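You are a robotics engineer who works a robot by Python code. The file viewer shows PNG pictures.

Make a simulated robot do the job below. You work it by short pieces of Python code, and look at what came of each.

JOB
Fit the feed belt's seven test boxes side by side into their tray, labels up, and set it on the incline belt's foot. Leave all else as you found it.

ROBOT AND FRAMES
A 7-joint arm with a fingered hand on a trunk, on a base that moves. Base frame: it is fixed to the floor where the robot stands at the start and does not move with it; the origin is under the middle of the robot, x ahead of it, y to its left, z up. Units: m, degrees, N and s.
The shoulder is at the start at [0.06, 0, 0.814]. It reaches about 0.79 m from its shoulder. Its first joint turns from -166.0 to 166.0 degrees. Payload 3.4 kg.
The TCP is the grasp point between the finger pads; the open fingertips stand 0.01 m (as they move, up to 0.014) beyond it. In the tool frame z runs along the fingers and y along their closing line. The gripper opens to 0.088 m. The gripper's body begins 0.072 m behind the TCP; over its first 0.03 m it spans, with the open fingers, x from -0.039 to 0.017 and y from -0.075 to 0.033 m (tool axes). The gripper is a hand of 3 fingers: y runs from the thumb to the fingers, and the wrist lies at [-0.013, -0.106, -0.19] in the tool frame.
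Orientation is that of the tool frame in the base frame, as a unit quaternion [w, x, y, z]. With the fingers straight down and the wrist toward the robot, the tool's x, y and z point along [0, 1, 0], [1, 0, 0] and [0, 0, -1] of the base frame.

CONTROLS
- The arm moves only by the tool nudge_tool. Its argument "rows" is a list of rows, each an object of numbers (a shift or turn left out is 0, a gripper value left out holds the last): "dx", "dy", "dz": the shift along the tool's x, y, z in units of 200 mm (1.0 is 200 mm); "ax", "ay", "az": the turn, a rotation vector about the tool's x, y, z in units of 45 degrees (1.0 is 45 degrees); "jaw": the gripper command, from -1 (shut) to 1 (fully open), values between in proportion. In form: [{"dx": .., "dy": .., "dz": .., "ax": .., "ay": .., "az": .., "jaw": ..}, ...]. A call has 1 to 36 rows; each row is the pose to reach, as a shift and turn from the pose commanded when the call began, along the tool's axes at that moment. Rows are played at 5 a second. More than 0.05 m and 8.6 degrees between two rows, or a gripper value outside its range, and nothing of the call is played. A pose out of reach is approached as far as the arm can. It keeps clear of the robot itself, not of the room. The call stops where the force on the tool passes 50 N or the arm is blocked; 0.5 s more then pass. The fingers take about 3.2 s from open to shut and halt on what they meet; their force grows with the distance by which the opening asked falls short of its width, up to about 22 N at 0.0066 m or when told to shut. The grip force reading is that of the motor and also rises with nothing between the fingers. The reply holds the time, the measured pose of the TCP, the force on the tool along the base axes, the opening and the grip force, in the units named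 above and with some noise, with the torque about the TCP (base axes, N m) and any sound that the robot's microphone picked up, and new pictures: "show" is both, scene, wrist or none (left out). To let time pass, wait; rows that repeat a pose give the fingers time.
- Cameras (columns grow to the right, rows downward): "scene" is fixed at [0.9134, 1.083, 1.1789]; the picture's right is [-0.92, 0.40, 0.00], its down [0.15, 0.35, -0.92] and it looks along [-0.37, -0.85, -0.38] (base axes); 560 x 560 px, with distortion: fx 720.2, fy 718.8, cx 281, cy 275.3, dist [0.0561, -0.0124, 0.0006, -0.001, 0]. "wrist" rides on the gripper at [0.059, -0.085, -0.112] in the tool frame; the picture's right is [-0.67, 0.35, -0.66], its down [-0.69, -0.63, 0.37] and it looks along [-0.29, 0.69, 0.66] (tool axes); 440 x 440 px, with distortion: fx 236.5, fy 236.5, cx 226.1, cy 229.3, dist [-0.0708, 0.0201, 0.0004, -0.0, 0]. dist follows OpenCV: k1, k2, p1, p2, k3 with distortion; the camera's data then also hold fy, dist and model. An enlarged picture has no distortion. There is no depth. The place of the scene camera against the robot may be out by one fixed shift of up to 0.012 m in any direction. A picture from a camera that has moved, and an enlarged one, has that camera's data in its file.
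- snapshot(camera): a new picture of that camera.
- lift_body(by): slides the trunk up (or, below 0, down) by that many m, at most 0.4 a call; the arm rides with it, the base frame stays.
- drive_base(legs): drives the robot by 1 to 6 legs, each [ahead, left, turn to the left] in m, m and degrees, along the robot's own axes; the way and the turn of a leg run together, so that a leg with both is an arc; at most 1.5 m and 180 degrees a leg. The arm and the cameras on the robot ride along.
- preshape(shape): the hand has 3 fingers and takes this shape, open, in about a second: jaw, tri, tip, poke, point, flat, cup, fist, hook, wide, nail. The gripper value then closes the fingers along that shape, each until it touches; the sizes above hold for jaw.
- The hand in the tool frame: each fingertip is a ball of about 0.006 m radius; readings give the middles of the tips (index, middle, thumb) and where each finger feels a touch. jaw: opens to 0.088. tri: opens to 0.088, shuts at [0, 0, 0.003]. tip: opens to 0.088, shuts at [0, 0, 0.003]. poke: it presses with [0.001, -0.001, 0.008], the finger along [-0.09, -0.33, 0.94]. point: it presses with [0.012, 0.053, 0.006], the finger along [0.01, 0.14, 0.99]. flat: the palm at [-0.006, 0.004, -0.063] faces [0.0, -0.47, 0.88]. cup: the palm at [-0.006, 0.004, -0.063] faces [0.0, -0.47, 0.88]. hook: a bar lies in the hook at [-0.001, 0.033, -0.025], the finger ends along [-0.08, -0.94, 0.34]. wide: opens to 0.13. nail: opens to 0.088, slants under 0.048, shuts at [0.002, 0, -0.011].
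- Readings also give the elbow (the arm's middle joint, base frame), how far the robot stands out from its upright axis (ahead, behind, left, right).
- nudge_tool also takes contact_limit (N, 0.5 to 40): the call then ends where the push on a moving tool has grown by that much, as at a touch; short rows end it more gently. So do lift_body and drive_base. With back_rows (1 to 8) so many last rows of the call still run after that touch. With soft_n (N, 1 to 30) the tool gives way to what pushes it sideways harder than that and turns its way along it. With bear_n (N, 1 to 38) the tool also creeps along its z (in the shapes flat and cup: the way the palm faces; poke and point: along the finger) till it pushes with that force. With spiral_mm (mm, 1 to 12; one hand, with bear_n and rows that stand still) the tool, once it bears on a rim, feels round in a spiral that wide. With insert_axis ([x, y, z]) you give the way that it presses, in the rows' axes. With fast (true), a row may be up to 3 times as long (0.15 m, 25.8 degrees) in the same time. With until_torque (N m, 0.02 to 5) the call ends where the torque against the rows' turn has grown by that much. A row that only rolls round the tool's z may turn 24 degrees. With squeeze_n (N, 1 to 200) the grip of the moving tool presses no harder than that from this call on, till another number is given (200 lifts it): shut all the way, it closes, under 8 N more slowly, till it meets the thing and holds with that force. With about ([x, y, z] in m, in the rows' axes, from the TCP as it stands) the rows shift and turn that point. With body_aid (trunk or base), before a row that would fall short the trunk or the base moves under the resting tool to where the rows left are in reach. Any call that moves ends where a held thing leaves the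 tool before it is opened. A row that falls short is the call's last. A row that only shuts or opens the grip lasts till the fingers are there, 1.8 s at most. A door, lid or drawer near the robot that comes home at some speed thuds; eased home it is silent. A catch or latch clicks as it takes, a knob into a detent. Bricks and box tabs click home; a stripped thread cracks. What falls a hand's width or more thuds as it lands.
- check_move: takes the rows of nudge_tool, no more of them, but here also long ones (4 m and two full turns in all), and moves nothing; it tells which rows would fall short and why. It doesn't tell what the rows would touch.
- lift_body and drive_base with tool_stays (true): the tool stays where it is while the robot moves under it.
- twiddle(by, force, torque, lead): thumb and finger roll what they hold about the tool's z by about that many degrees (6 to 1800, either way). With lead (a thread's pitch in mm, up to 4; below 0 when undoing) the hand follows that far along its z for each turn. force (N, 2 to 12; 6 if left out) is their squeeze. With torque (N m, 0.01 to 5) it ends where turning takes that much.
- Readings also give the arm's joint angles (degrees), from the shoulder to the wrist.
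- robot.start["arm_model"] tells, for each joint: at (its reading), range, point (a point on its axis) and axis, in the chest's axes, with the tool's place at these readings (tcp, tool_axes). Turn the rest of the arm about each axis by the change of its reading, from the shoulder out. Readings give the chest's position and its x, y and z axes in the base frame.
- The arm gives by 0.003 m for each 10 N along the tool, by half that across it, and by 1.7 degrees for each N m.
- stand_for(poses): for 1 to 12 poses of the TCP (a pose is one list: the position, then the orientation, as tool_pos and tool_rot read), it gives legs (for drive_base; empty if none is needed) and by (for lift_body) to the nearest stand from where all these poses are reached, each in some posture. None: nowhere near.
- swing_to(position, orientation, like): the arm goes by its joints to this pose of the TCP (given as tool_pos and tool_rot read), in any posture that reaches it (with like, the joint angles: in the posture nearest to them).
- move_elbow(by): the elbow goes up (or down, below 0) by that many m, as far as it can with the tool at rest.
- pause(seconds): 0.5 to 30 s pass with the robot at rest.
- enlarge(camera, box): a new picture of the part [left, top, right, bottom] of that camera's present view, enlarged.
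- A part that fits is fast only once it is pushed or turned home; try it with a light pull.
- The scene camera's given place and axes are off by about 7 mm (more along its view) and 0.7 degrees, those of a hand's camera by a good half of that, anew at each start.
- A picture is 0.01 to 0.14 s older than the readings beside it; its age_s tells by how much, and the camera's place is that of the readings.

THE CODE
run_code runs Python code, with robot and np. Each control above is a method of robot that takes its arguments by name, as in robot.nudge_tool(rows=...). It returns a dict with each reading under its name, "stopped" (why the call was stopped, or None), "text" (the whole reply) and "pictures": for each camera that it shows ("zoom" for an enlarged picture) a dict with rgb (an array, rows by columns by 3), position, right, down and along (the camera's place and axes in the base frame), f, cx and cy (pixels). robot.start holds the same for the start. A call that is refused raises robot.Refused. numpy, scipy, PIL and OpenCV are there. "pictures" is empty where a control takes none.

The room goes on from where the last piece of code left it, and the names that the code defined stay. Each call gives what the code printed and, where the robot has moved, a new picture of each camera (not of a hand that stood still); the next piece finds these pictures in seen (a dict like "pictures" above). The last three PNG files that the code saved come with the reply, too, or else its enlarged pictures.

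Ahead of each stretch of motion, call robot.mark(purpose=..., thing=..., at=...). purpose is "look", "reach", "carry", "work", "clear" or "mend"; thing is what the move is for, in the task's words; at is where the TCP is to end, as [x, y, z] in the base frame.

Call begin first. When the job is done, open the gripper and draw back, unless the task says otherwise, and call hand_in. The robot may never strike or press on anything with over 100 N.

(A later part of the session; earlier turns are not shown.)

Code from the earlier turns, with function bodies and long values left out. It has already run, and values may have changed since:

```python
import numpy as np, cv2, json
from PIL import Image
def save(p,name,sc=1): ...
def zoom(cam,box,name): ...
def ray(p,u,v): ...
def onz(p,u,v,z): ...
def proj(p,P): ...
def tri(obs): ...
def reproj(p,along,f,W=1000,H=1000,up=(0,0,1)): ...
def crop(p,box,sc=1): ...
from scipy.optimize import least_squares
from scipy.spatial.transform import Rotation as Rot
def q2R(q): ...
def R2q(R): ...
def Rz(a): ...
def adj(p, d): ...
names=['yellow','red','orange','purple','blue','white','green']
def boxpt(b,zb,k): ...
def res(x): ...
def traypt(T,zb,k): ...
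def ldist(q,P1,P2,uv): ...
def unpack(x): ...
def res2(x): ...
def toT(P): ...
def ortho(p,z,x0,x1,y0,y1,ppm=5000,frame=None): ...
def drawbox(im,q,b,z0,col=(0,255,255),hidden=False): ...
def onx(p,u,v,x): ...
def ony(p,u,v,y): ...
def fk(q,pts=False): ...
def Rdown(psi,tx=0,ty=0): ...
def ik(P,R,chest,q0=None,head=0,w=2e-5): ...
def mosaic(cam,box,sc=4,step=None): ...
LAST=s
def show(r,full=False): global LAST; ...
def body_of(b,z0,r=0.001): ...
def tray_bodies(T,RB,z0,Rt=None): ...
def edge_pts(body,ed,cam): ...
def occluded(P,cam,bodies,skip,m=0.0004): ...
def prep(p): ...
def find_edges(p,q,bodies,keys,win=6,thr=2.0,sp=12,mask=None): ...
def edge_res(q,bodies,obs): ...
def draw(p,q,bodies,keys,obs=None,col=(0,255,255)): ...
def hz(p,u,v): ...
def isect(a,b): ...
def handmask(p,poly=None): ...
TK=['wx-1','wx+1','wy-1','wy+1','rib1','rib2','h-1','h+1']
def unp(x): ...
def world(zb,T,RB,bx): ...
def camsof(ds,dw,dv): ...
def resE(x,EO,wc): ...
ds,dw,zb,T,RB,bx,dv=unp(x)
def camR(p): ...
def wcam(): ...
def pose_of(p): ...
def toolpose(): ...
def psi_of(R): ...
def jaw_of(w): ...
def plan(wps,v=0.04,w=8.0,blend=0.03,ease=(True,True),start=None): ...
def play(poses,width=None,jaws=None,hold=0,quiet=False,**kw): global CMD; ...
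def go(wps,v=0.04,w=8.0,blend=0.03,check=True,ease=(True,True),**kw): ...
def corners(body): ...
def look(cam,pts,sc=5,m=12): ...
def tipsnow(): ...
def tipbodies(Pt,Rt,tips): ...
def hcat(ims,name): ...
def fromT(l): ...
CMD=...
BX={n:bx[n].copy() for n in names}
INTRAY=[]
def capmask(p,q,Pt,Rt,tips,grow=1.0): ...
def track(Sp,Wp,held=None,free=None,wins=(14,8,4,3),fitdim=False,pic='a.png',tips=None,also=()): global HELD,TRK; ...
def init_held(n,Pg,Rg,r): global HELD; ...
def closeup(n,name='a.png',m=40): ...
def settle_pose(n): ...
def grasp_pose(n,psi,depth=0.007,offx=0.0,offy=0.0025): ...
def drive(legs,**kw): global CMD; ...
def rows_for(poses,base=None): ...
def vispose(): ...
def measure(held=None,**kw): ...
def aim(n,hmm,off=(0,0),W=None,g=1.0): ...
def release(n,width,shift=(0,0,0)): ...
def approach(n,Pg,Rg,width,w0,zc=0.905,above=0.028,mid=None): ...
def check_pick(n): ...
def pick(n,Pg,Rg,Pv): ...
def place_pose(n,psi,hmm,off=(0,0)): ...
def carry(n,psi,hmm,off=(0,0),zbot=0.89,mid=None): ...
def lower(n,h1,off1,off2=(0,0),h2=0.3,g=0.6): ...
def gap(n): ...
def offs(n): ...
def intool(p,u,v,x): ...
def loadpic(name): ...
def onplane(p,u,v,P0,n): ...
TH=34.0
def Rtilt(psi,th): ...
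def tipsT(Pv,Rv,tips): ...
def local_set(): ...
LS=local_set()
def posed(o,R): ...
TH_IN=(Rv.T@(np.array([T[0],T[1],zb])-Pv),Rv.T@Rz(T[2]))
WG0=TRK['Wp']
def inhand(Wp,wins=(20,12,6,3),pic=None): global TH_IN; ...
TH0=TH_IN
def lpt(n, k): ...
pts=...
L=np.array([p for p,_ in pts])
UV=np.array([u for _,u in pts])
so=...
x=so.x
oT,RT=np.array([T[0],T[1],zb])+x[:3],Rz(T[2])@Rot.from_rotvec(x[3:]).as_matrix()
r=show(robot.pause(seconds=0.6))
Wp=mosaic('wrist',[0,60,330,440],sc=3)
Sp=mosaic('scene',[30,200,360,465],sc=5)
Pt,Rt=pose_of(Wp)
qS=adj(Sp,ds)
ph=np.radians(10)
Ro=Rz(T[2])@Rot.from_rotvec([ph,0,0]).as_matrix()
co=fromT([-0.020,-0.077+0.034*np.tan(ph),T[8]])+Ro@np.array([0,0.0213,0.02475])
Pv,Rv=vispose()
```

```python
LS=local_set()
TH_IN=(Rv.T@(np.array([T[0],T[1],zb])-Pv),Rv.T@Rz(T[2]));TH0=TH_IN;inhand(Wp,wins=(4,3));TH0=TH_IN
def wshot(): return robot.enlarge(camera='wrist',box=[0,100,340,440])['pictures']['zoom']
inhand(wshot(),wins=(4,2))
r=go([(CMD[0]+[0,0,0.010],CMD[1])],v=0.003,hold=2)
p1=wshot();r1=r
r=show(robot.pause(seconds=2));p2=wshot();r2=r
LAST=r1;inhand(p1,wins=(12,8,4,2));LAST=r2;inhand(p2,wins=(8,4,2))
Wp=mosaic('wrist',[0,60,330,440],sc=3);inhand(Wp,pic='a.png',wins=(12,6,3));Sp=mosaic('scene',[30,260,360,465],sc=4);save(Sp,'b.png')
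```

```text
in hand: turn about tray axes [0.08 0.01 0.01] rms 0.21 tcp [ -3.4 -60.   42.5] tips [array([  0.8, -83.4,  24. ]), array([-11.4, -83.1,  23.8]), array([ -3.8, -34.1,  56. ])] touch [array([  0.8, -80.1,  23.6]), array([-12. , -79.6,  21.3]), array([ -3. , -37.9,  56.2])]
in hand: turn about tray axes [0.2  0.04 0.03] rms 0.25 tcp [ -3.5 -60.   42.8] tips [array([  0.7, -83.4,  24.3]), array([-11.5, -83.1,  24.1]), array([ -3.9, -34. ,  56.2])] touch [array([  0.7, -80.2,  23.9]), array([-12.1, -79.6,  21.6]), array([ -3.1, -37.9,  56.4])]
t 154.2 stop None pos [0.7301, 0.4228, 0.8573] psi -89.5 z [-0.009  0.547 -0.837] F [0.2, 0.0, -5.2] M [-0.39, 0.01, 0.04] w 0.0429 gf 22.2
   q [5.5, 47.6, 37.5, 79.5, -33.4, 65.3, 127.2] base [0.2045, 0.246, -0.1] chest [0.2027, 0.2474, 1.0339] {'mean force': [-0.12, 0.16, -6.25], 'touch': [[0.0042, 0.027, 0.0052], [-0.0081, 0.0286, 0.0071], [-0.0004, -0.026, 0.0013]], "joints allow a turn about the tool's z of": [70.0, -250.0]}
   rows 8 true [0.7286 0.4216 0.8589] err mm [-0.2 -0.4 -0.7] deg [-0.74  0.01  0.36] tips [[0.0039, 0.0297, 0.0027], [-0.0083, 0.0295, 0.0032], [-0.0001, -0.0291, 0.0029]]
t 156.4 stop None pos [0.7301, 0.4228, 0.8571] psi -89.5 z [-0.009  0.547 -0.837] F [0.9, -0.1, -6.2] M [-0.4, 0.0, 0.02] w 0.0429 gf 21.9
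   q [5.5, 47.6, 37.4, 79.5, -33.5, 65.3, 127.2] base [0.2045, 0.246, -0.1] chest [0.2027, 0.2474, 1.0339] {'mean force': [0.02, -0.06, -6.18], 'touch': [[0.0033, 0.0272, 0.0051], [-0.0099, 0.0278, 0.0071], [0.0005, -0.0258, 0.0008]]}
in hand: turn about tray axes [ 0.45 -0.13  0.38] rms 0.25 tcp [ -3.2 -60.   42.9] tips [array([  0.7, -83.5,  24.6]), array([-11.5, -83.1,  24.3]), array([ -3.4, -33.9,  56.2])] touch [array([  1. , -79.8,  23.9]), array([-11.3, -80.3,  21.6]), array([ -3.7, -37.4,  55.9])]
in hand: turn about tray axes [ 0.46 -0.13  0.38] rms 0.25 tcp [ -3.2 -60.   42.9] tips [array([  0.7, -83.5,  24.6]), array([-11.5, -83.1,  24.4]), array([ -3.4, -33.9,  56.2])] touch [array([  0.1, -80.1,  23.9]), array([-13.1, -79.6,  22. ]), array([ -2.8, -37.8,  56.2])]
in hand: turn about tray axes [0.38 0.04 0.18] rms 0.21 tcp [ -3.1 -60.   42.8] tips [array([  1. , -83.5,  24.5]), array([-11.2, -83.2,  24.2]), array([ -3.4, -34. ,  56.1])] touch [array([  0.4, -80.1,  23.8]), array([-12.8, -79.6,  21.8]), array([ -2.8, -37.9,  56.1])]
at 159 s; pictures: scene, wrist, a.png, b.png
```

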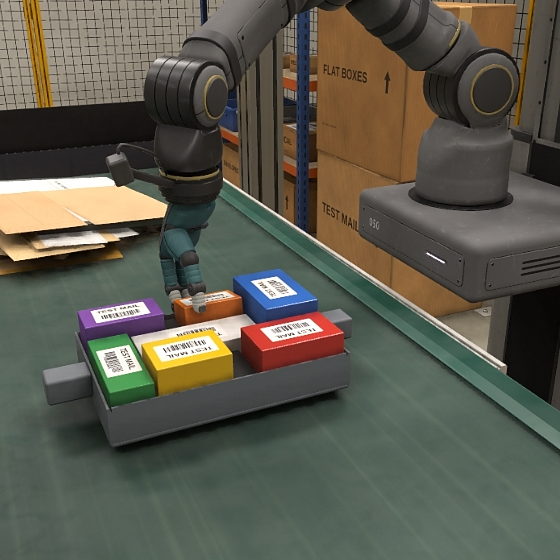

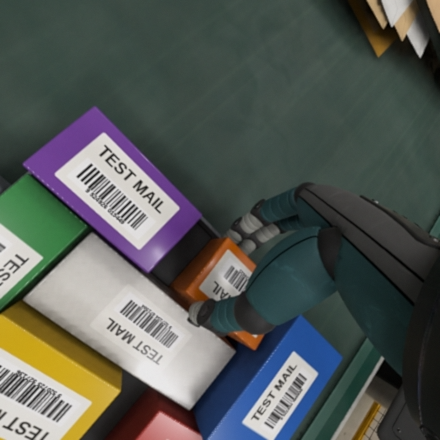

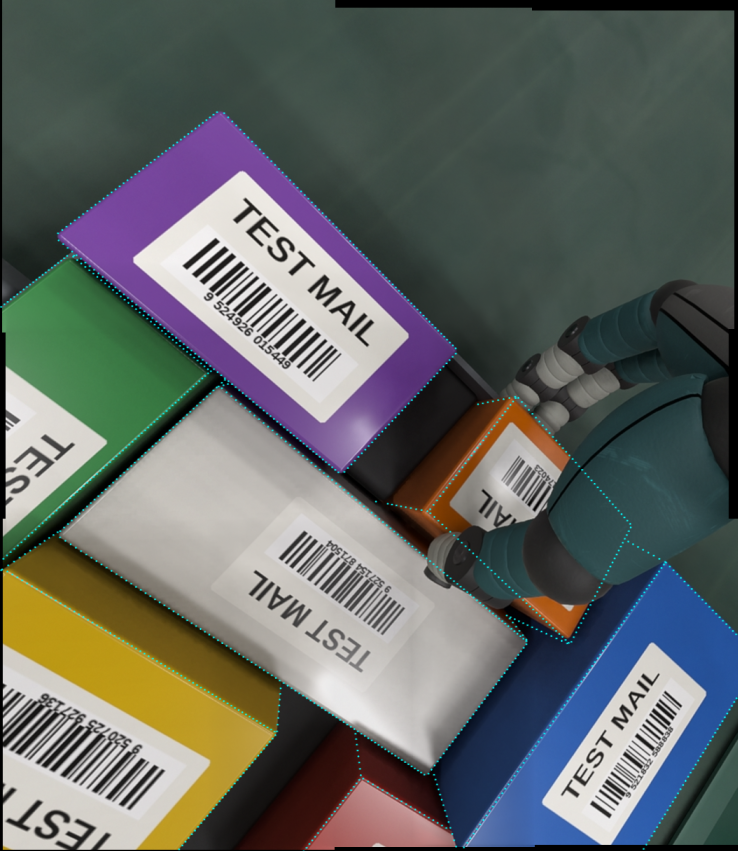

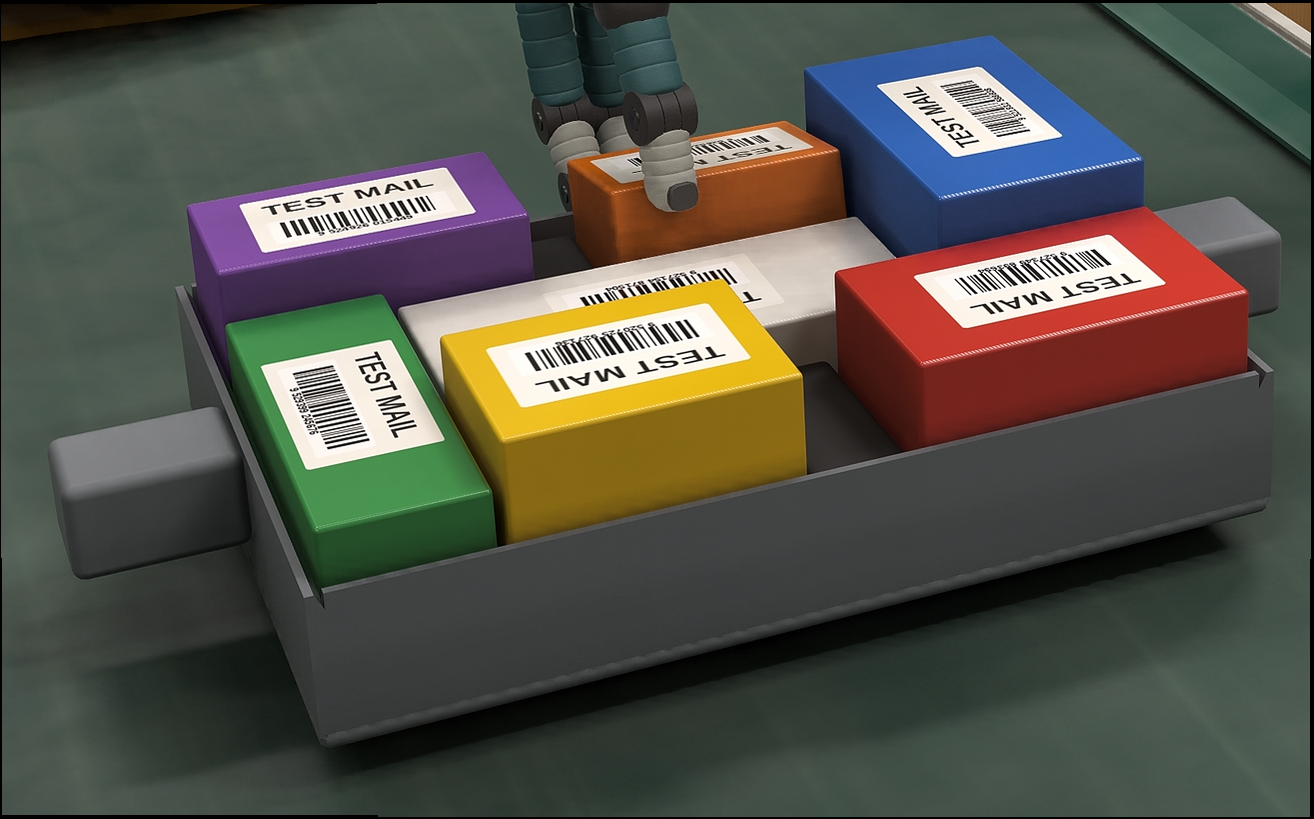

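```python
TH0=TH_IN
robot.mark(purpose='carry',thing='tray',at=[1.32,-0.24,0.87])
RC=Rtilt(0,TH)
r=go([(CMD[0]+[0,0,0.02],CMD[1]),([0.635,0.246,0.905],RC)],v=0.012,w=3.6,blend=0.015)
inhand(wshot(),wins=(10,6,3,2))
d=np.degrees(Rot.from_matrix(TH0[1].T@TH_IN[1]).magnitude())
if not r['stopped'] and d<2:
    r=drive([[0,-0.22,0]])
    inhand(wshot(),wins=(10,6,3,2));print(r['stands out'],r['elbow'])
Wp=mosaic('wrist',[0,60,330,440],sc=3);inhand(Wp,pic='a.png',wins=(12,6,3))
```

```text
t 165.2 stop None pos [0.6349, 0.2446, 0.9036] psi 0.2 z [-0.55   0.002 -0.835] F [-0.2, -0.1, -6.9] M [-0.03, -0.35, 0.01] w 0.0426 gf 21.7
   q [53.7, 33.6, 63.4, 106.4, -35.5, 58.4, 23.5] base [0.2045, 0.246, -0.1] chest [0.2029, 0.2479, 1.0336] {'touch': [[0.0064, 0.0256, 0.0053], [-0.009, 0.0279, 0.0074], [0.0008, -0.0255, 0.0017]], "joints allow a turn about the tool's z of": [110.0, -110.0]}
   rows 29 true [0.6363 0.2447 0.9036] err mm [ 1.3 -1.3 -1.4] deg [ 0.37 -0.62  0.32] tips [[0.0063, 0.0285, 0.003], [-0.0083, 0.0295, 0.0032], [-0.0001, -0.0291, 0.0029]]
in hand: turn about tray axes [ 1.27 -0.11  0.12] rms 0.19 tcp [ -4.  -59.9  43.8] tips [array([  2.4, -82.6,  26.3]), array([-12.2, -83.4,  25.7]), array([ -4.3, -33.5,  56.5])] touch [array([  2.4, -78.9,  25.8]), array([-13. , -79.9,  22.9]), array([ -3.4, -37.2,  55.6])]
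t 173.3 stop None pos [0.6335, 0.0266, 0.9032] psi 0.2 z [-0.55   0.002 -0.835] F [0.4, 0.5, -5.8] M [0.02, -0.38, 0.02] w 0.0417 gf 21.8
   q [53.8, 33.5, 63.4, 106.4, -35.5, 58.3, 23.4] base [0.2048, 0.0293, -0.3] chest [0.2022, 0.0306, 1.033] {'touch': [[0.0047, 0.0258, 0.0051], [-0.0075, 0.0276, 0.0064], [-0.0003, -0.0249, 0.0006]]}
in hand: turn about tray axes [ 1.66 -1.26 -0.28] rms 0.24 tcp [ -3.9 -59.9  43.9] tips [array([  0.8, -84.2,  26.7]), array([-12.3, -83.6,  26.2]), array([ -3.9, -33.8,  55.9])] touch [array([  0.6, -79.3,  26.1]), array([-11.6, -80.3,  24.4]), array([ -4.2, -38.3,  56.3])]
[0.503, 0.265, 0.278, 0.277] [0.3788, -0.0786, 1.2424]
in hand: turn about tray axes [ 1.97 -0.8   0.14] rms 0.32 tcp [ -3.8 -59.8  43.8] tips [array([  0.9, -84.2,  26.8]), array([-12.2, -83.6,  26.1]), array([ -3.7, -33.7,  55.7])] touch [array([  0.8, -79.3,  26.2]), array([-11.5, -80.3,  24.4]), array([ -4. , -38.1,  56.1])]
at 175 s; pictures: scene, wrist, a.png
```

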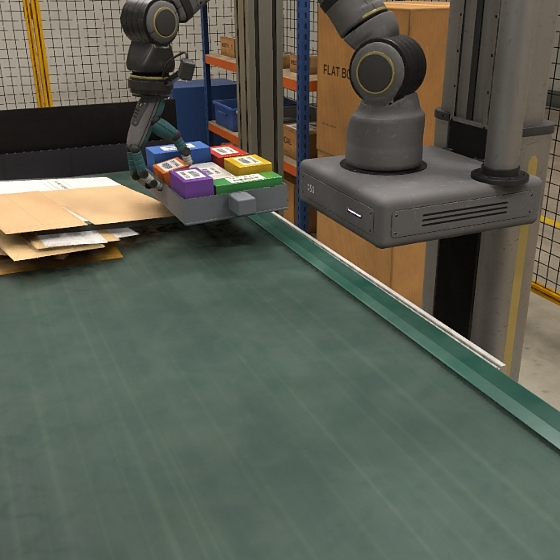

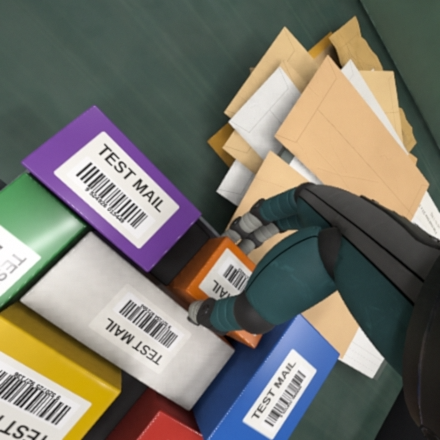

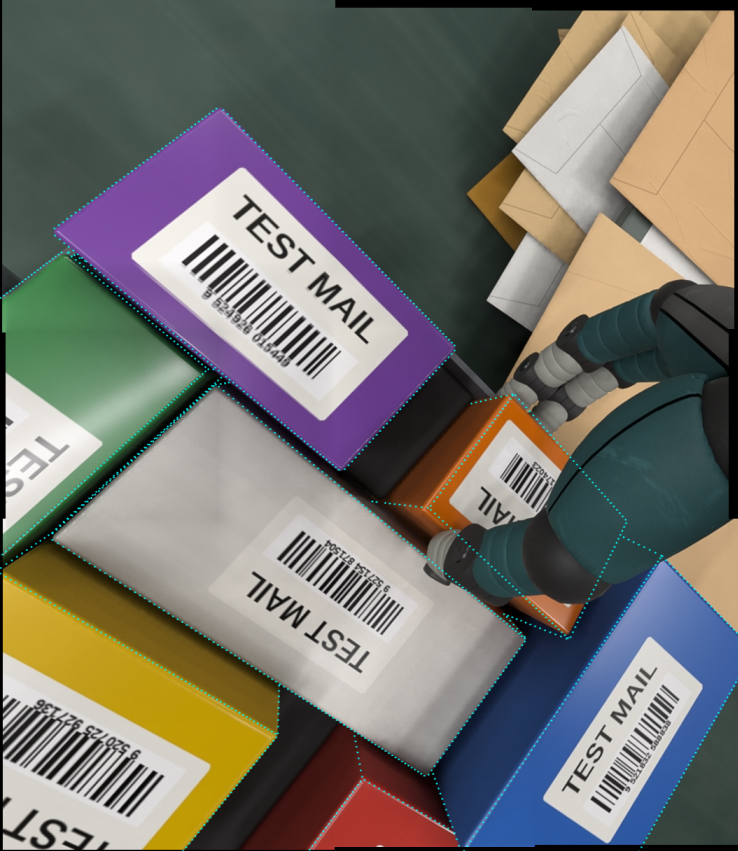

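```python
ps=[]
for i in range(5):
    r=robot.pause(seconds=0.5 if i<4 else 5);ps.append((r,wshot()))
for r,p in ps:
    LAST=r;print(r['clock'],r['grasp_force'],r['grip_width'],r['mean force'],r['torque'],r['fingertips']);inhand(p,wins=(6,3,2))
Sp=mosaic('scene',[115,130,215,230],sc=6);save(Sp,'a.png',1.6)
```

```text
177.2 21.7 0.042 [0.06, -0.3, -6.11] [0.01, -0.4, -0.01] [[0.0048, 0.0297, 0.0021], [-0.0083, 0.0295, 0.0032], [0.0013, -0.0279, 0.0026]]
in hand: turn about tray axes [ 1.72  0.04 -0.32] rms 0.20 tcp [ -4.2 -59.8  44.1] tips [array([  0.9, -84.1,  27. ]), array([-12.2, -83.6,  26.2]), array([ -3.3, -34.6,  56.3])] touch [array([  1.1, -79.8,  26.2]), array([-12. , -78.7,  24.5]), array([ -3.6, -37.7,  56.2])]
177.8 22.2 0.042 [-0.38, 0.26, -6.2] [0.03, -0.39, -0.01] [[0.0048, 0.0297, 0.0021], [-0.0083, 0.0295, 0.0032], [0.0013, -0.0279, 0.0026]]
in hand: turn about tray axes [ 1.77  0.14 -0.48] rms 0.21 tcp [ -4.2 -59.8  44.2] tips [array([  1.1, -84.1,  27.1]), array([-12. , -83.6,  26.3]), array([ -3.3, -34.5,  56.3])] touch [array([  1.4, -78.4,  26.4]), array([-11.5, -79.1,  24.4]), array([ -3.5, -37.8,  56.1])]
178.4 22.2 0.042 [-0.08, 0.14, -6.21] [0.01, -0.38, 0.0] [[0.0048, 0.0297, 0.0021], [-0.0083, 0.0295, 0.0032], [0.0013, -0.0279, 0.0026]]
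in hand: turn about tray axes [ 1.79 -0.09 -0.35] rms 0.21 tcp [ -4.  -59.8  44.2] tips [array([  1.1, -84.1,  27.1]), array([-12. , -83.5,  26.3]), array([ -3.1, -34.5,  56.3])] touch [array([  2.6, -79.6,  26.5]), array([-11.7, -79.3,  24.4]), array([ -3.2, -37.4,  56.4])]
179.1 22.5 0.0416 [-0.27, -0.17, -6.22] [-0.03, -0.36, 0.0] [[0.0048, 0.0297, 0.0021], [-0.0083, 0.0295, 0.0032], [0.0004, -0.0287, 0.0031]]
in hand: turn about tray axes [ 1.93 -0.31  0.4 ] rms 0.21 tcp [ -3.7 -59.7  44.2] tips [array([  1. , -84.1,  27.1]), array([-12.1, -83.4,  26.4]), array([ -3.3, -33.5,  56.2])] touch [array([  1.1, -80.3,  26.8]), array([-12.9, -80. ,  23.6]), array([ -3.6, -38. ,  56.1])]
184.2 21.3 0.0416 [-0.14, -0.02, -6.25] [-0.01, -0.36, -0.02] [[0.0048, 0.0297, 0.0021], [-0.0083, 0.0295, 0.0032], [0.0004, -0.0287, 0.0031]]
in hand: turn about tray axes [ 1.89 -0.07  0.05] rms 0.22 tcp [ -3.8 -59.7  44.2] tips [array([  1.2, -84.1,  27.2]), array([-11.9, -83.5,  26.4]), array([ -3.5, -33.5,  56.3])] touch [array([  1.5, -79.7,  26.7]), array([-12.8, -78.7,  24.9]), array([ -2.8, -37.4,  56.1])]
at 185 s; pictures: scene, wrist, a.png
```

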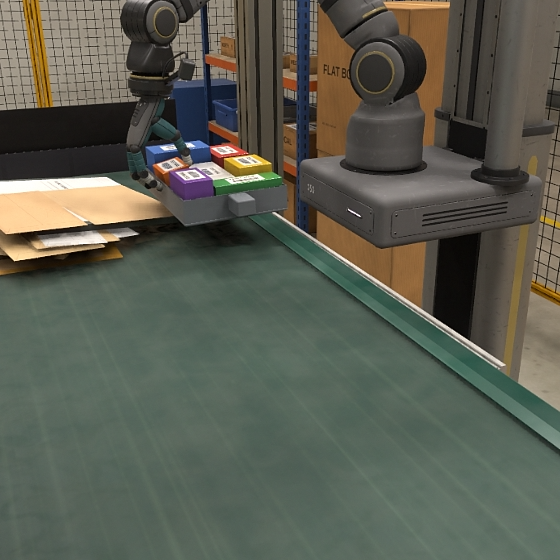

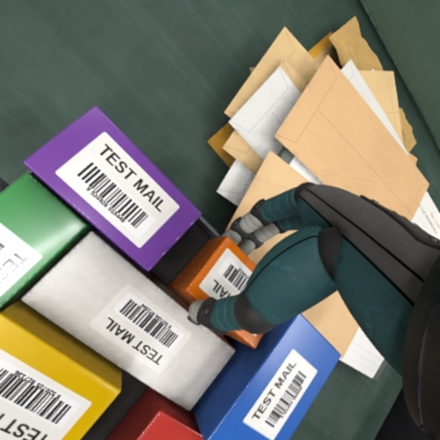

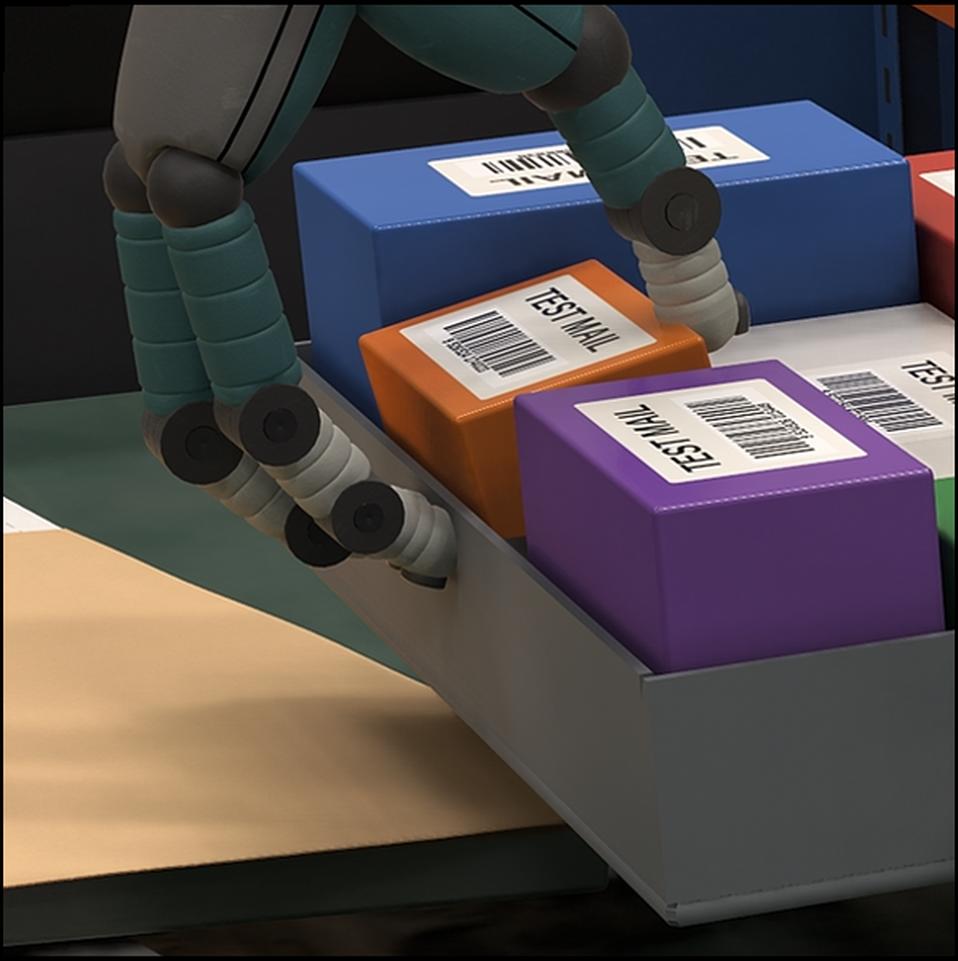

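```python
from scipy.optimize import minimize
def arc(p,leg,n=40):
    t=np.linspace(0,1,n);w=np.radians(leg[2]);w=w if abs(w)>1e-6 else 1e-6;h=np.radians(p[2])
    S,Cc=np.sin(w*t)/w,(1-np.cos(w*t))/w;lx,ly=S*leg[0]-Cc*leg[1],Cc*leg[0]+S*leg[1]
    return np.stack([p[0]+np.cos(h)*lx-np.sin(h)*ly,p[1]+np.sin(h)*lx+np.cos(h)*ly,p[2]+leg[2]*t],1)
def leg_to(p,g):
    d=Rz(-p[2])[:2,:2]@(np.array(g[:2])-p[:2]);w=np.radians(g[2]-p[2]);w=w if abs(w)>1e-6 else 1e-6;S,Cc=np.sin(w)/w,(1-np.cos(w))/w
    v=np.linalg.solve([[S,-Cc],[Cc,S]],d);return [float(v[0]),float(v[1]),float(g[2]-p[2])]
def rect(x0,x1,y0,y1,st=0.03):
    xs=np.linspace(x0,x1,int((x1-x0)/st)+2);ys=np.linspace(y0,y1,int((y1-y0)/st)+2)
    return np.array([(x,y) for x in xs for y in(y0,y1)]+[(x,y) for y in ys for x in(x0,x1)])
OB_ALL={'post':rect(.255,.34,-.485,-.40),'cartons':rect(-.8,-.375,-1.52,-.91,.06),'rack':rect(-.8,-.25,-2.4,-1.5,.1),'fence':rect(-.85,-.78,-.9,.8,.1),'board':rect(.48,1.1,-.47,-.45,.05),'cab':rect(1.62,2.1,-1.0,-.5,.1)}
OB_BASE={'foot':rect(.185,.41,-.47,-.415),'rail':rect(.48,.52,-.3,.7,.08),'incl':rect(1.1,1.6,-.48,-.44,.08)}
def sdf(P,cx,hx,hy,r):
    q=np.abs(P-[cx,0])-[hx-r,hy-r];return np.linalg.norm(np.maximum(q,0),axis=-1)+np.minimum(q.max(-1),0)-r
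def clear(path,det=False):
    h=np.radians(path[:,2])[:,None];out={}
    for k,O in {**OB_ALL,**OB_BASE}.items():
        d=O[None]-path[:,None,:2];P=np.stack([np.cos(h)*d[...,0]+np.sin(h)*d[...,1],-np.sin(h)*d[...,0]+np.cos(h)*d[...,1]],-1)
        c=sdf(P,0,.275,.275,.07).min(1)
        if k in OB_ALL: c=np.minimum(c,np.minimum(sdf(P,.37,.085,.155,.02),sdf(P,.44,.07,.09,.04)).min(1))
        out[k]=c
    return out
p0=np.array(LAST['robot x, y, heading']);goal=np.array([1.22,-1.03,90])
def route(x):
    ps=[p0,np.r_[x[0],x[1],x[2]*100],np.r_[x[3],x[4],x[5]*100],goal];ls=[leg_to(a,b) for a,b in zip(ps[:-1],ps[1:])]
    return ps,ls,np.vstack([arc(a,l) for a,l in zip(ps,ls)])
def cost(x):
    ps,ls,path=route(x);c=clear(path);rail=c.pop('rail')
    return -20*min(min(v.min() for v in c.values()),0.09)+20*max(0,rail[0]-rail.min())+0.3*sum(np.hypot(l[0],l[1])+abs(l[2])/200+5*max(0,np.hypot(l[0],l[1])-1.45) for l in ls)
best=None
for x0 in([-.3,-.05,-.8,.3,-1.05,-.4],[-.3,0,-.6,.3,-1.05,-.5],[-.25,0.05,-.9,.45,-1.05,-.2],[-.4,-.1,-.5,.25,-1.05,-.55]):
    so=minimize(cost,x0,method='Nelder-Mead',options=dict(maxfev=900));ps,ls,path=route(so.x)
    print(round(so.fun,3),np.round(ps[1],2),np.round(ps[2],2),np.round(ls,2).tolist(),{k:round(float(v.min()),3) for k,v in clear(path).items()})
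    if best is None or so.fun<best.fun: best=so
ps,ls,path=route(best.x)
im=np.full((750,900,3),255,np.uint8);f=lambda P:(np.array(P)*[280,-280]+[260,230]).astype(np.int32)
for O in {**OB_ALL,**OB_BASE}.values():
    for P in O: cv2.circle(im,tuple(int(v) for v in f(P)),2,(200,0,0),-1)
for p in path[::6]:
    for sh,col in((np.array([[1,1],[1,-1],[-1,-1],[-1,1]])*.275,(120,120,120)),(np.array([[1,1],[1,-1],[-1,-1],[-1,1]])*[.085,.155]+[.37,0],(0,0,255))): cv2.polylines(im,[f(sh@Rz(p[2])[:2,:2].T+p[:2])],True,col,1)
Image.fromarray(im).save('a.png')
```

```text
2.425 [ -0.32  -0.08 -73.26] [  0.42  -0.82 -13.7 ] [[-0.38, -0.43, -72.96], [1.09, -0.03, 59.56], [0.57, -0.76, 103.7]] {'post': -0.064, 'cartons': 0.193, 'rack': 0.573, 'fence': 0.137, 'board': 0.071, 'cab': 0.125, 'foot': -0.064, 'rail': -0.001, 'incl': 0.275}
0.913 [ -0.4   -0.   -51.01] [  0.3   -1.3  -34.11] [[-0.55, -0.3, -50.71], [1.4, -0.49, 16.9], [1.16, -0.23, 124.11]] {'post': 0.021, 'cartons': 0.022, 'rack': 0.227, 'fence': 0.021, 'board': 0.074, 'cab': 0.119, 'foot': 0.021, 'rail': -0.001, 'incl': 0.275}
0.865 [ -0.41   0.06 -59.01] [  0.4   -1.18 -15.09] [[-0.57, -0.29, -58.71], [1.42, -0.52, 43.92], [0.86, -0.44, 105.09]] {'post': 0.024, 'cartons': 0.024, 'rack': 0.32, 'fence': 0.024, 'board': 0.074, 'cab': 0.125, 'foot': 0.024, 'rail': -0.001, 'incl': 0.275}
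1.097 [ -0.42  -0.08 -41.72] [  0.28  -1.35 -45.  ] [[-0.56, -0.34, -41.42], [1.38, -0.44, -3.28], [1.26, -0.08, 135.0]] {'post': 0.009, 'cartons': 0.043, 'rack': 0.214, 'fence': 0.009, 'board': 0.074, 'cab': 0.106, 'foot': 0.009, 'rail': -0.001, 'incl': 0.275}
at 185 s; pictures: a.png
```

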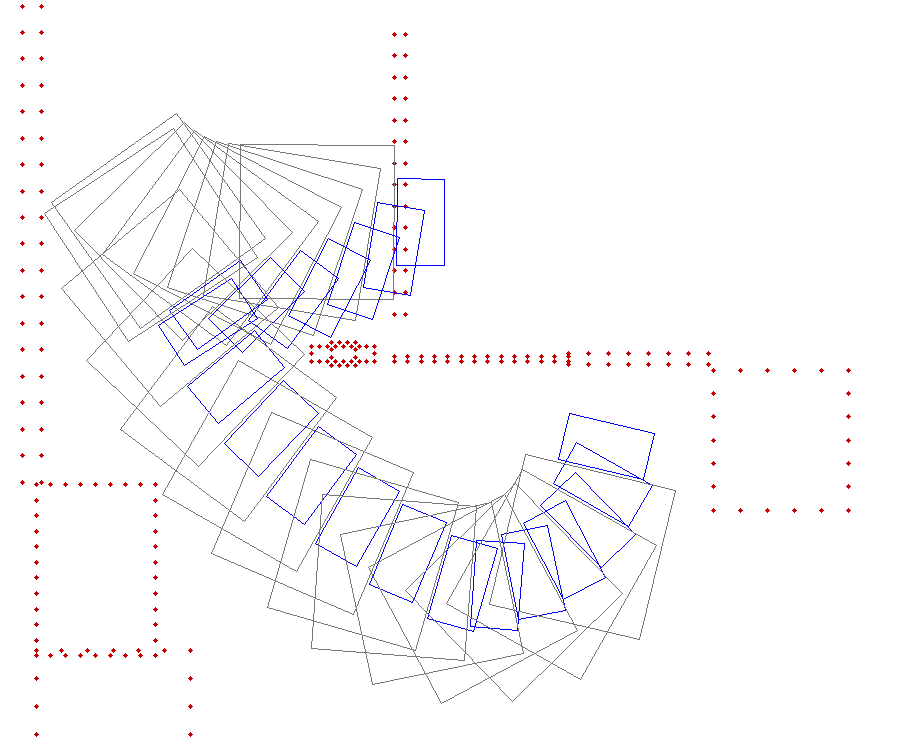

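```python
def route(x):
    ps=[p0]+[np.r_[x[i],x[i+1],x[i+2]*100] for i in range(0,len(x),3)]+[goal];ls=[leg_to(a,b) for a,b in zip(ps[:-1],ps[1:])]
    return ps,ls,np.vstack([arc(a,l,30) for a,l in zip(ps,ls)])
def cost(x):
    ps,ls,path=route(x);c=clear(path);rail=c.pop('rail')
    pen=sum((np.maximum(0,0.12-v.reshape(-1,30).min(1))**2).sum() for v in c.values())
    return 200*pen+20*max(0,min(rail[0],0.1)-rail.min())+0.3*sum(np.hypot(l[0],l[1])+abs(l[2])/200+5*max(0,np.hypot(l[0],l[1])-1.45) for l in ls)
best=None
for x0 in([-.25,.1,-.6,-.27,-.36,-.65,.35,-1.05,-.2],[-.25,.1,-.75,-.2,-.3,-.9,.45,-1.0,0]):
    so=minimize(cost,x0,method='BFGS',options=dict(maxiter=40,eps=1e-3));ps,ls,path=route(so.x)
    print(round(so.fun,3),np.round(ps,2).tolist(),np.round(ls,2).tolist(),{k:v.reshape(-1,30).min(1).round(2).tolist() for k,v in clear(path).items()})
    if best is None or so.fun<best.fun: best=so
ps,ls,path=route(best.x)
def plotpath(path):
    im=np.full((750,900,3),255,np.uint8);f=lambda P:(np.array(P)*[280,-280]+[260,230]).astype(np.int32)
    for O in {**OB_ALL,**OB_BASE}.values():
        for P in O: cv2.circle(im,tuple(int(v) for v in f(P)),2,(200,0,0),-1)
    for p in path[::6]:
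        for sh,col in((np.array([[1,1],[1,-1],[-1,-1],[-1,1]])*.275,(120,120,120)),(np.array([[1,1],[1,-1],[-1,-1],[-1,1]])*[.085,.155]+[.37,0],(0,0,255))): cv2.polylines(im,[f(sh@Rz(p[2])[:2,:2].T+p[:2])],True,col,1)
    Image.fromarray(im).save('a.png')
plotpath(path)
```

```text
2.39 [[0.2, 0.03, -0.3], [-0.31, 0.08, -28.12], [-0.32, -0.33, -61.57], [0.36, -1.19, -41.83], [1.22, -1.03, 90.0]] [[-0.52, -0.08, -27.82], [0.29, -0.3, -33.45], [1.09, -0.0, 19.74], [1.07, -0.26, 131.83]] {'post': [0.12, 0.12, 0.12, 0.34], 'cartons': [0.66, 0.18, 0.08, 0.37], 'rack': [1.22, 0.7, 0.37, 0.35], 'fence': [0.13, 0.12, 0.12, 0.83], 'board': [0.21, 0.35, 0.31, 0.07], 'cab': [1.02, 1.48, 0.91, 0.12], 'foot': [0.12, 0.14, 0.08, 0.36], 'rail': [-0.0, 0.4, 0.41, 0.54], 'incl': [0.67, 1.05, 0.75, 0.27]}
2.793 [[0.2, 0.03, -0.3], [-0.27, 0.38, -66.72], [-0.23, -0.26, -88.89], [0.48, -0.98, -1.78], [1.22, -1.03, 90.0]] [[-0.62, 0.03, -66.42], [0.63, -0.1, -22.16], [1.12, -0.0, 87.11], [0.56, -0.62, 91.78]] {'post': [0.13, 0.19, 0.12, 0.21], 'cartons': [0.75, 0.17, 0.07, 0.57], 'rack': [1.28, 0.73, 0.43, 0.54], 'fence': [0.17, 0.17, 0.25, 0.99], 'board': [0.21, 0.42, 0.24, 0.07], 'cab': [1.02, 1.56, 0.63, 0.13], 'foot': [0.15, 0.13, 0.07, 0.23], 'rail': [-0.0, 0.39, 0.4, 0.41], 'incl': [0.67, 1.03, 0.44, 0.28]}
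at 185 s; pictures: a.png
```

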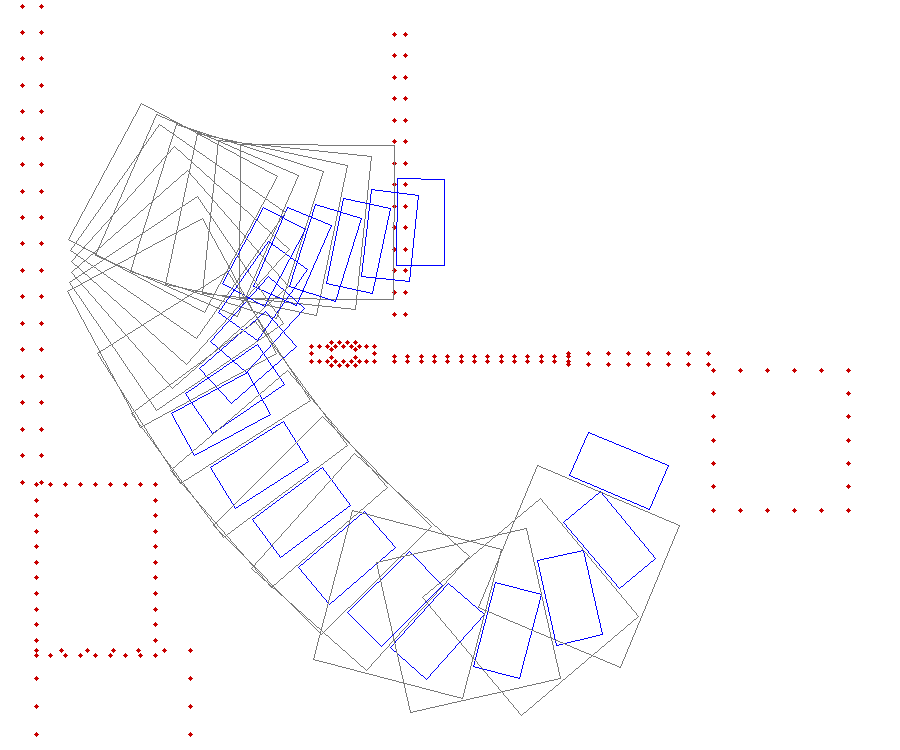

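```python
OB_BASE['unseen']=rect(-.8,-.60,-.10,.8,.1)
so=minimize(cost,[-.15,.08,-.4,-.27,-.38,-.66,.36,-1.17,-.4],method='BFGS',options=dict(maxiter=40,eps=1e-3));ps,ls,path=route(so.x);cl=clear(path)
print(np.round(ps,2).tolist(),np.round(ls,2).tolist(),{k:v.reshape(-1,30).min(1).round(2).tolist() for k,v in cl.items()});plotpath(path)
if min(v[:30].min() for k,v in cl.items() if k!='rail')>0.08 and cl['rail'][:30].min()>cl['rail'][0]-0.004:
    robot.mark(purpose='carry',thing='tray',at=[1.32,-0.24,0.87])
    r=drive([ls[0]]);inhand(wshot(),wins=(10,6,3,2));print(r['stands out'])
```

```text
[[0.2, 0.03, -0.3], [-0.11, 0.22, -59.98], [-0.27, -0.45, -54.4], [0.31, -1.19, -49.76], [1.22, -1.03, 90.0]] [[-0.38, 0.01, -59.68], [0.47, -0.49, 5.59], [0.95, -0.0, 4.64], [1.18, -0.21, 139.76]] {'post': [0.12, 0.08, 0.12, 0.35], 'cartons': [0.75, 0.12, 0.08, 0.33], 'rack': [1.27, 0.61, 0.35, 0.32], 'fence': [0.32, 0.16, 0.16, 0.78], 'board': [0.21, 0.31, 0.31, 0.07], 'cab': [1.02, 1.43, 0.97, 0.12], 'foot': [0.14, 0.08, 0.08, 0.37], 'rail': [-0.0, 0.24, 0.42, 0.55], 'incl': [0.67, 0.98, 0.79, 0.28], 'unseen': [0.14, 0.04, 0.2, 1.15]}
t 199.4 stop None pos [0.1058, -0.1562, 0.9011] psi -59.2 z [-0.273  0.466 -0.841] F [0.1, 0.7, -6.3] M [-0.3, -0.17, 0.0] w 0.0415 gf 21.6
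   q [54.1, 33.2, 63.4, 107.2, -35.7, 57.2, 23.6] base [-0.1131, 0.2187, -59.6] chest [-0.1126, 0.2182, 1.0343] {'touch': [[0.006, 0.026, 0.0049], [-0.009, 0.0263, 0.0067], [-0.0004, -0.0251, 0.0008]]}
in hand: turn about tray axes [ 2.13 -0.42 -0.18] rms 0.26 tcp [ -4.  -59.7  44.6] tips [array([  0.9, -84.2,  27.6]), array([-12.2, -83.6,  26.9]), array([ -3.9, -33.5,  56.5])] touch [array([  2. , -79.5,  27.1]), array([-13. , -79.1,  25.5]), array([ -4.6, -37.7,  56.7])]
[0.503, 0.26, 0.275, 0.276]
at 200 s; pictures: scene, wrist, a.png
```

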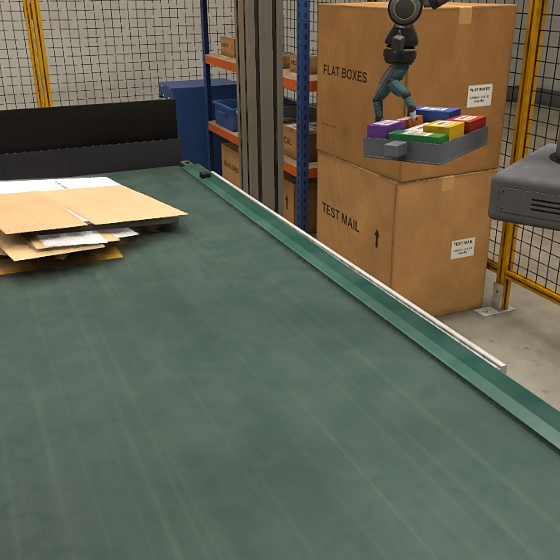

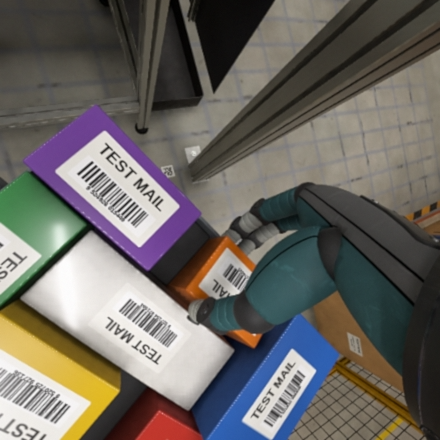

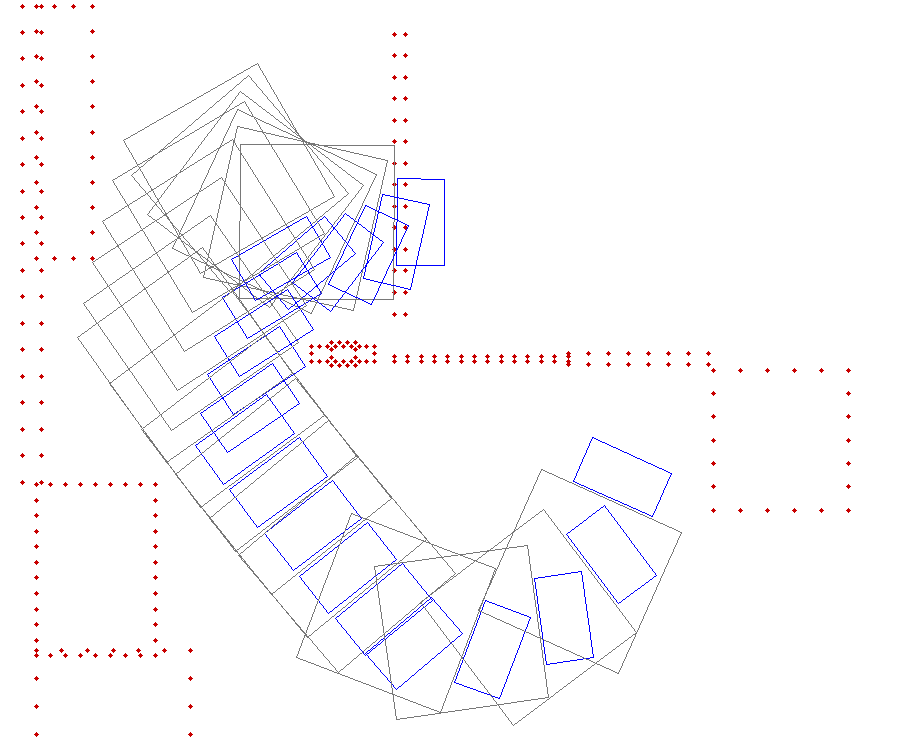

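```python
WF8=mosaic('wrist',[0,0,440,440],sc=2);q8=adj(WF8,dw)
def floormap(q,x0,x1,y0,y1,ppm=500,z=0,path=None,name='a.png'):
    im=ortho(q,z,x0,x1,y0,y1,ppm);f=lambda P:((np.array(P)-[x0,y1])*[ppm,-ppm]).astype(np.int32)
    for O in {**OB_ALL,**OB_BASE}.values():
        for P in O: cv2.circle(im,tuple(int(v) for v in f(P)),2,(255,0,0),-1)
    if path is not None:
        for p in path[::10]: cv2.polylines(im,[f(np.array([[1,1],[1,-1],[-1,-1],[-1,1]])*.275@Rz(p[2])[:2,:2].T+p[:2])],True,(0,255,255),1)
    Image.fromarray(im).save(name)
floormap(q8,-0.9,1.7,-1.8,0.2,450,path=path[30:]);save(WF8,'b.png')
```

```text
at 202 s; pictures: a.png, b.png
```

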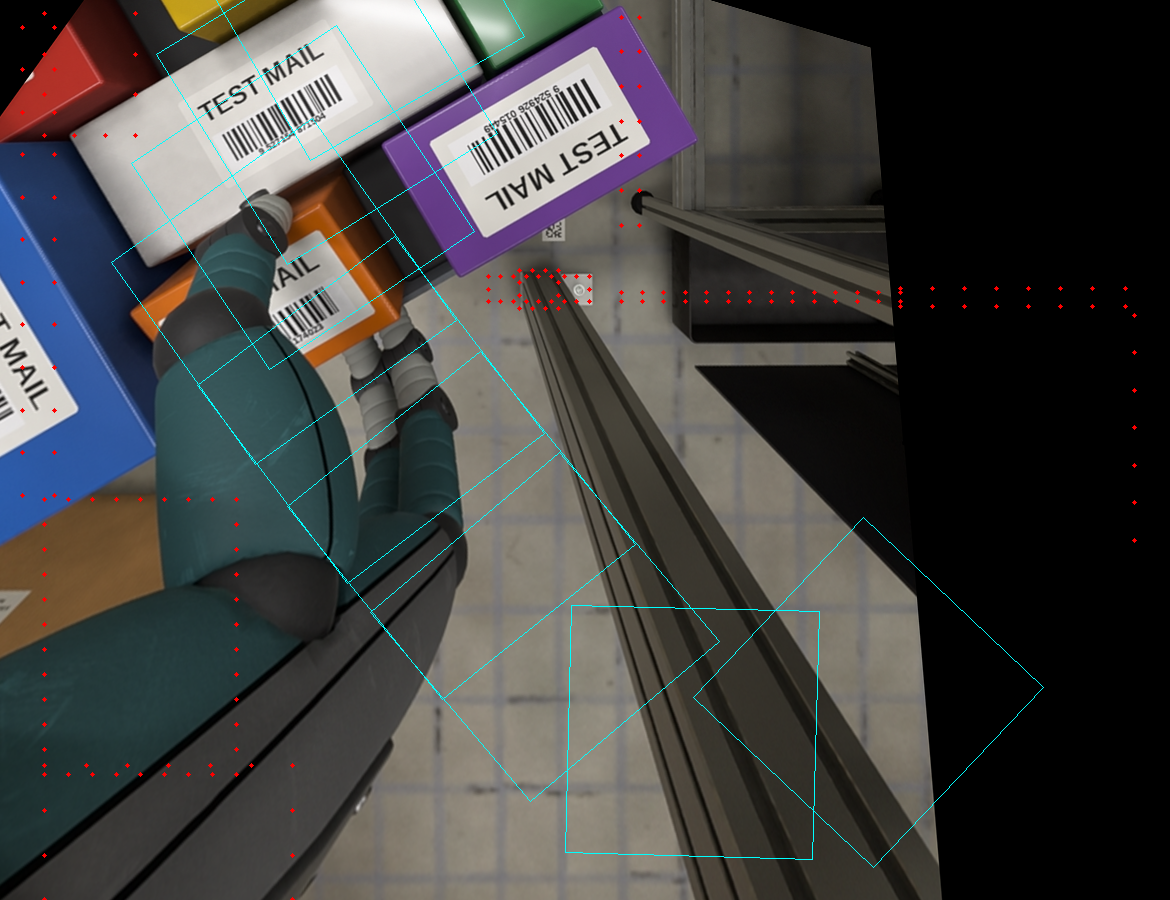

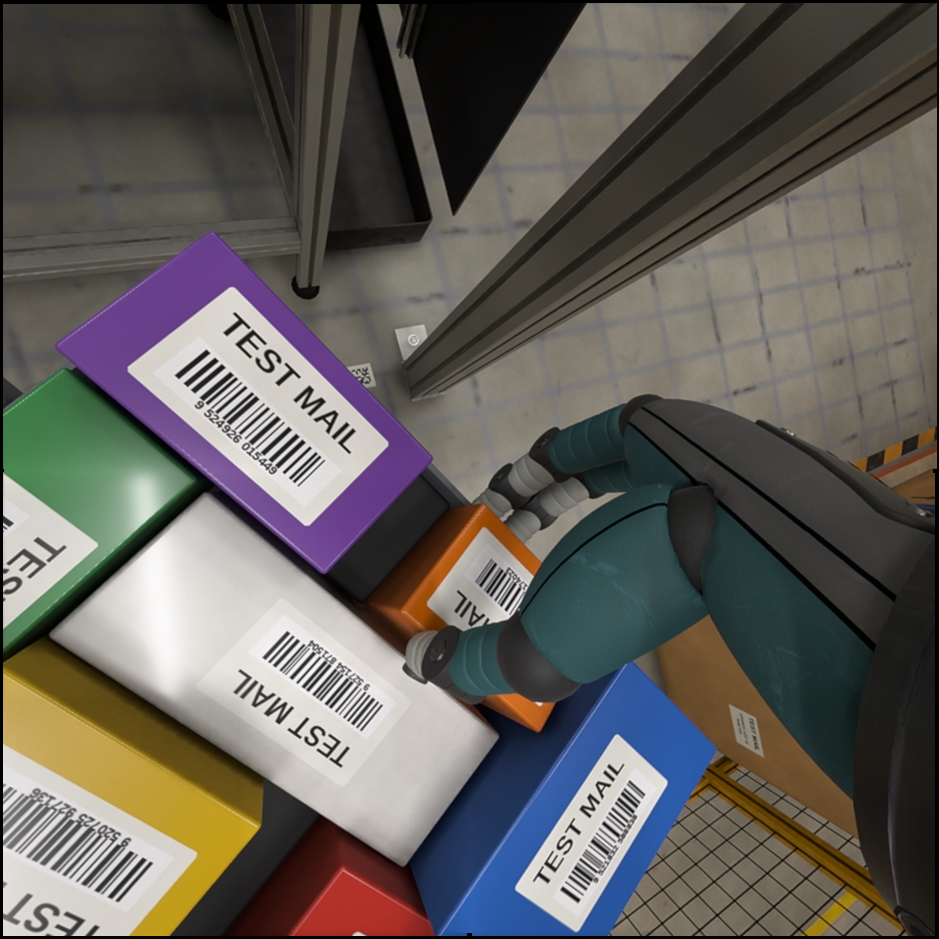

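```python
OB_BASE['foot']=rect(.255,.41,-.48,-.405);OB_BASE['unseen']=rect(-.8,-.62,-.05,.8,.1)
p0=np.array(LAST['robot x, y, heading'])
so=minimize(cost,[-.24,-.42,-.66,.40,-1.12,-.3],method='BFGS',options=dict(maxiter=40,eps=1e-3));ps,ls,path=route(so.x);cl=clear(path)
print(np.round(ps,2).tolist(),np.round(ls,2).tolist(),{k:v.reshape(-1,30).min(1).round(2).tolist() for k,v in cl.items()})
def fz(): return max((TH_IN[1].T@(np.array(t)-TH_IN[0]))[2]-T[8] for t in LAST['fingertips'][:2])*1000
if min(v[:60].min() for k,v in cl.items() if k!='unseen')>0.08:
    robot.mark(purpose='carry',thing='tray',at=[1.32,-0.24,0.87])
    for g in ps[1:3]:
        r=drive([leg_to(np.array(LAST['robot x, y, heading']),g)]);inhand(wshot(),wins=(10,6,3,2))
        if r['stopped'] or fz()>29.5: break
    WF9=mosaic('wrist',[0,0,440,440],sc=2);q9=adj(WF9,dw);floormap(q9,-0.2,2.6,-2.0,0.0,400,path=path[60:])
```

```text
[[-0.11, 0.22, -59.6], [-0.22, -0.31, -79.3], [0.51, -1.12, -16.87], [1.22, -1.03, 90.0]] [[0.46, -0.29, -19.7], [1.15, 0.01, 62.44], [0.72, -0.41, 106.87]] {'post': [0.09, 0.11, 0.31], 'cartons': [0.16, 0.09, 0.56], 'rack': [0.68, 0.41, 0.49], 'fence': [0.25, 0.25, 1.02], 'board': [0.32, 0.29, 0.07], 'cab': [1.43, 0.64, 0.13], 'foot': [0.13, 0.11, 0.31], 'rail': [0.24, 0.39, 0.5], 'incl': [0.95, 0.53, 0.28], 'unseen': [0.11, 0.12, 1.21]}
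t 220.5 stop None pos [-0.1441, -0.7331, 0.8994] psi -79.4 z [-0.094  0.524 -0.847] F [-0.9, -1.0, -6.5] M [-0.38, -0.09, 0.01] w 0.0409 gf 22.1
   q [54.4, 32.8, 63.5, 108.0, -35.9, 56.1, 23.9] base [-0.2207, -0.3053, -79.9] chest [-0.2206, -0.3064, 1.0326] {'touch': [[0.0051, 0.0258, 0.0047], [-0.0091, 0.027, 0.008], [-0.0001, -0.0242, 0.0022]]}
in hand: turn about tray axes [2.35 0.01 0.52] rms 0.25 tcp [ -3.8 -59.8  45.5] tips [array([  0.9, -84.3,  28.6]), array([-12.2, -83.6,  27.8]), array([ -3.4, -33.5,  57.3])] touch [array([  1.2, -79.7,  28.3]), array([-13. , -79. ,  24.9]), array([ -3.9, -37.8,  55.8])]
t 258.4 stop None pos [0.9213, -1.2244, 0.8995] psi -15.9 z [-0.502  0.144 -0.853] F [0.7, 0.4, -5.4] M [-0.11, -0.35, 0.03] w 0.0409 gf 21.7
   q [54.7, 32.5, 63.5, 108.7, -36.1, 55.0, 24.1] base [0.5044, -1.0999, -16.4] chest [0.5074, -1.1035, 1.033] {'touch': [[0.0051, 0.0263, 0.0051], [-0.0087, 0.0266, 0.007], [-0.0001, -0.0239, 0.0021]], 'cut short': 'leg 1'}
in hand: turn about tray axes [ 2.18 -0.46 -0.2 ] rms 0.27 tcp [ -3.8 -59.9  46.1] tips [array([  2. , -82.7,  27.7]), array([-12. , -83.8,  28.5]), array([ -3.6, -33.6,  58.1])] touch [array([  1.4, -79.9,  28.3]), array([-12.5, -79.4,  26.7]), array([ -4.1, -38.3,  56.5])]
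at 260 s; pictures: scene, wrist, a.png
```

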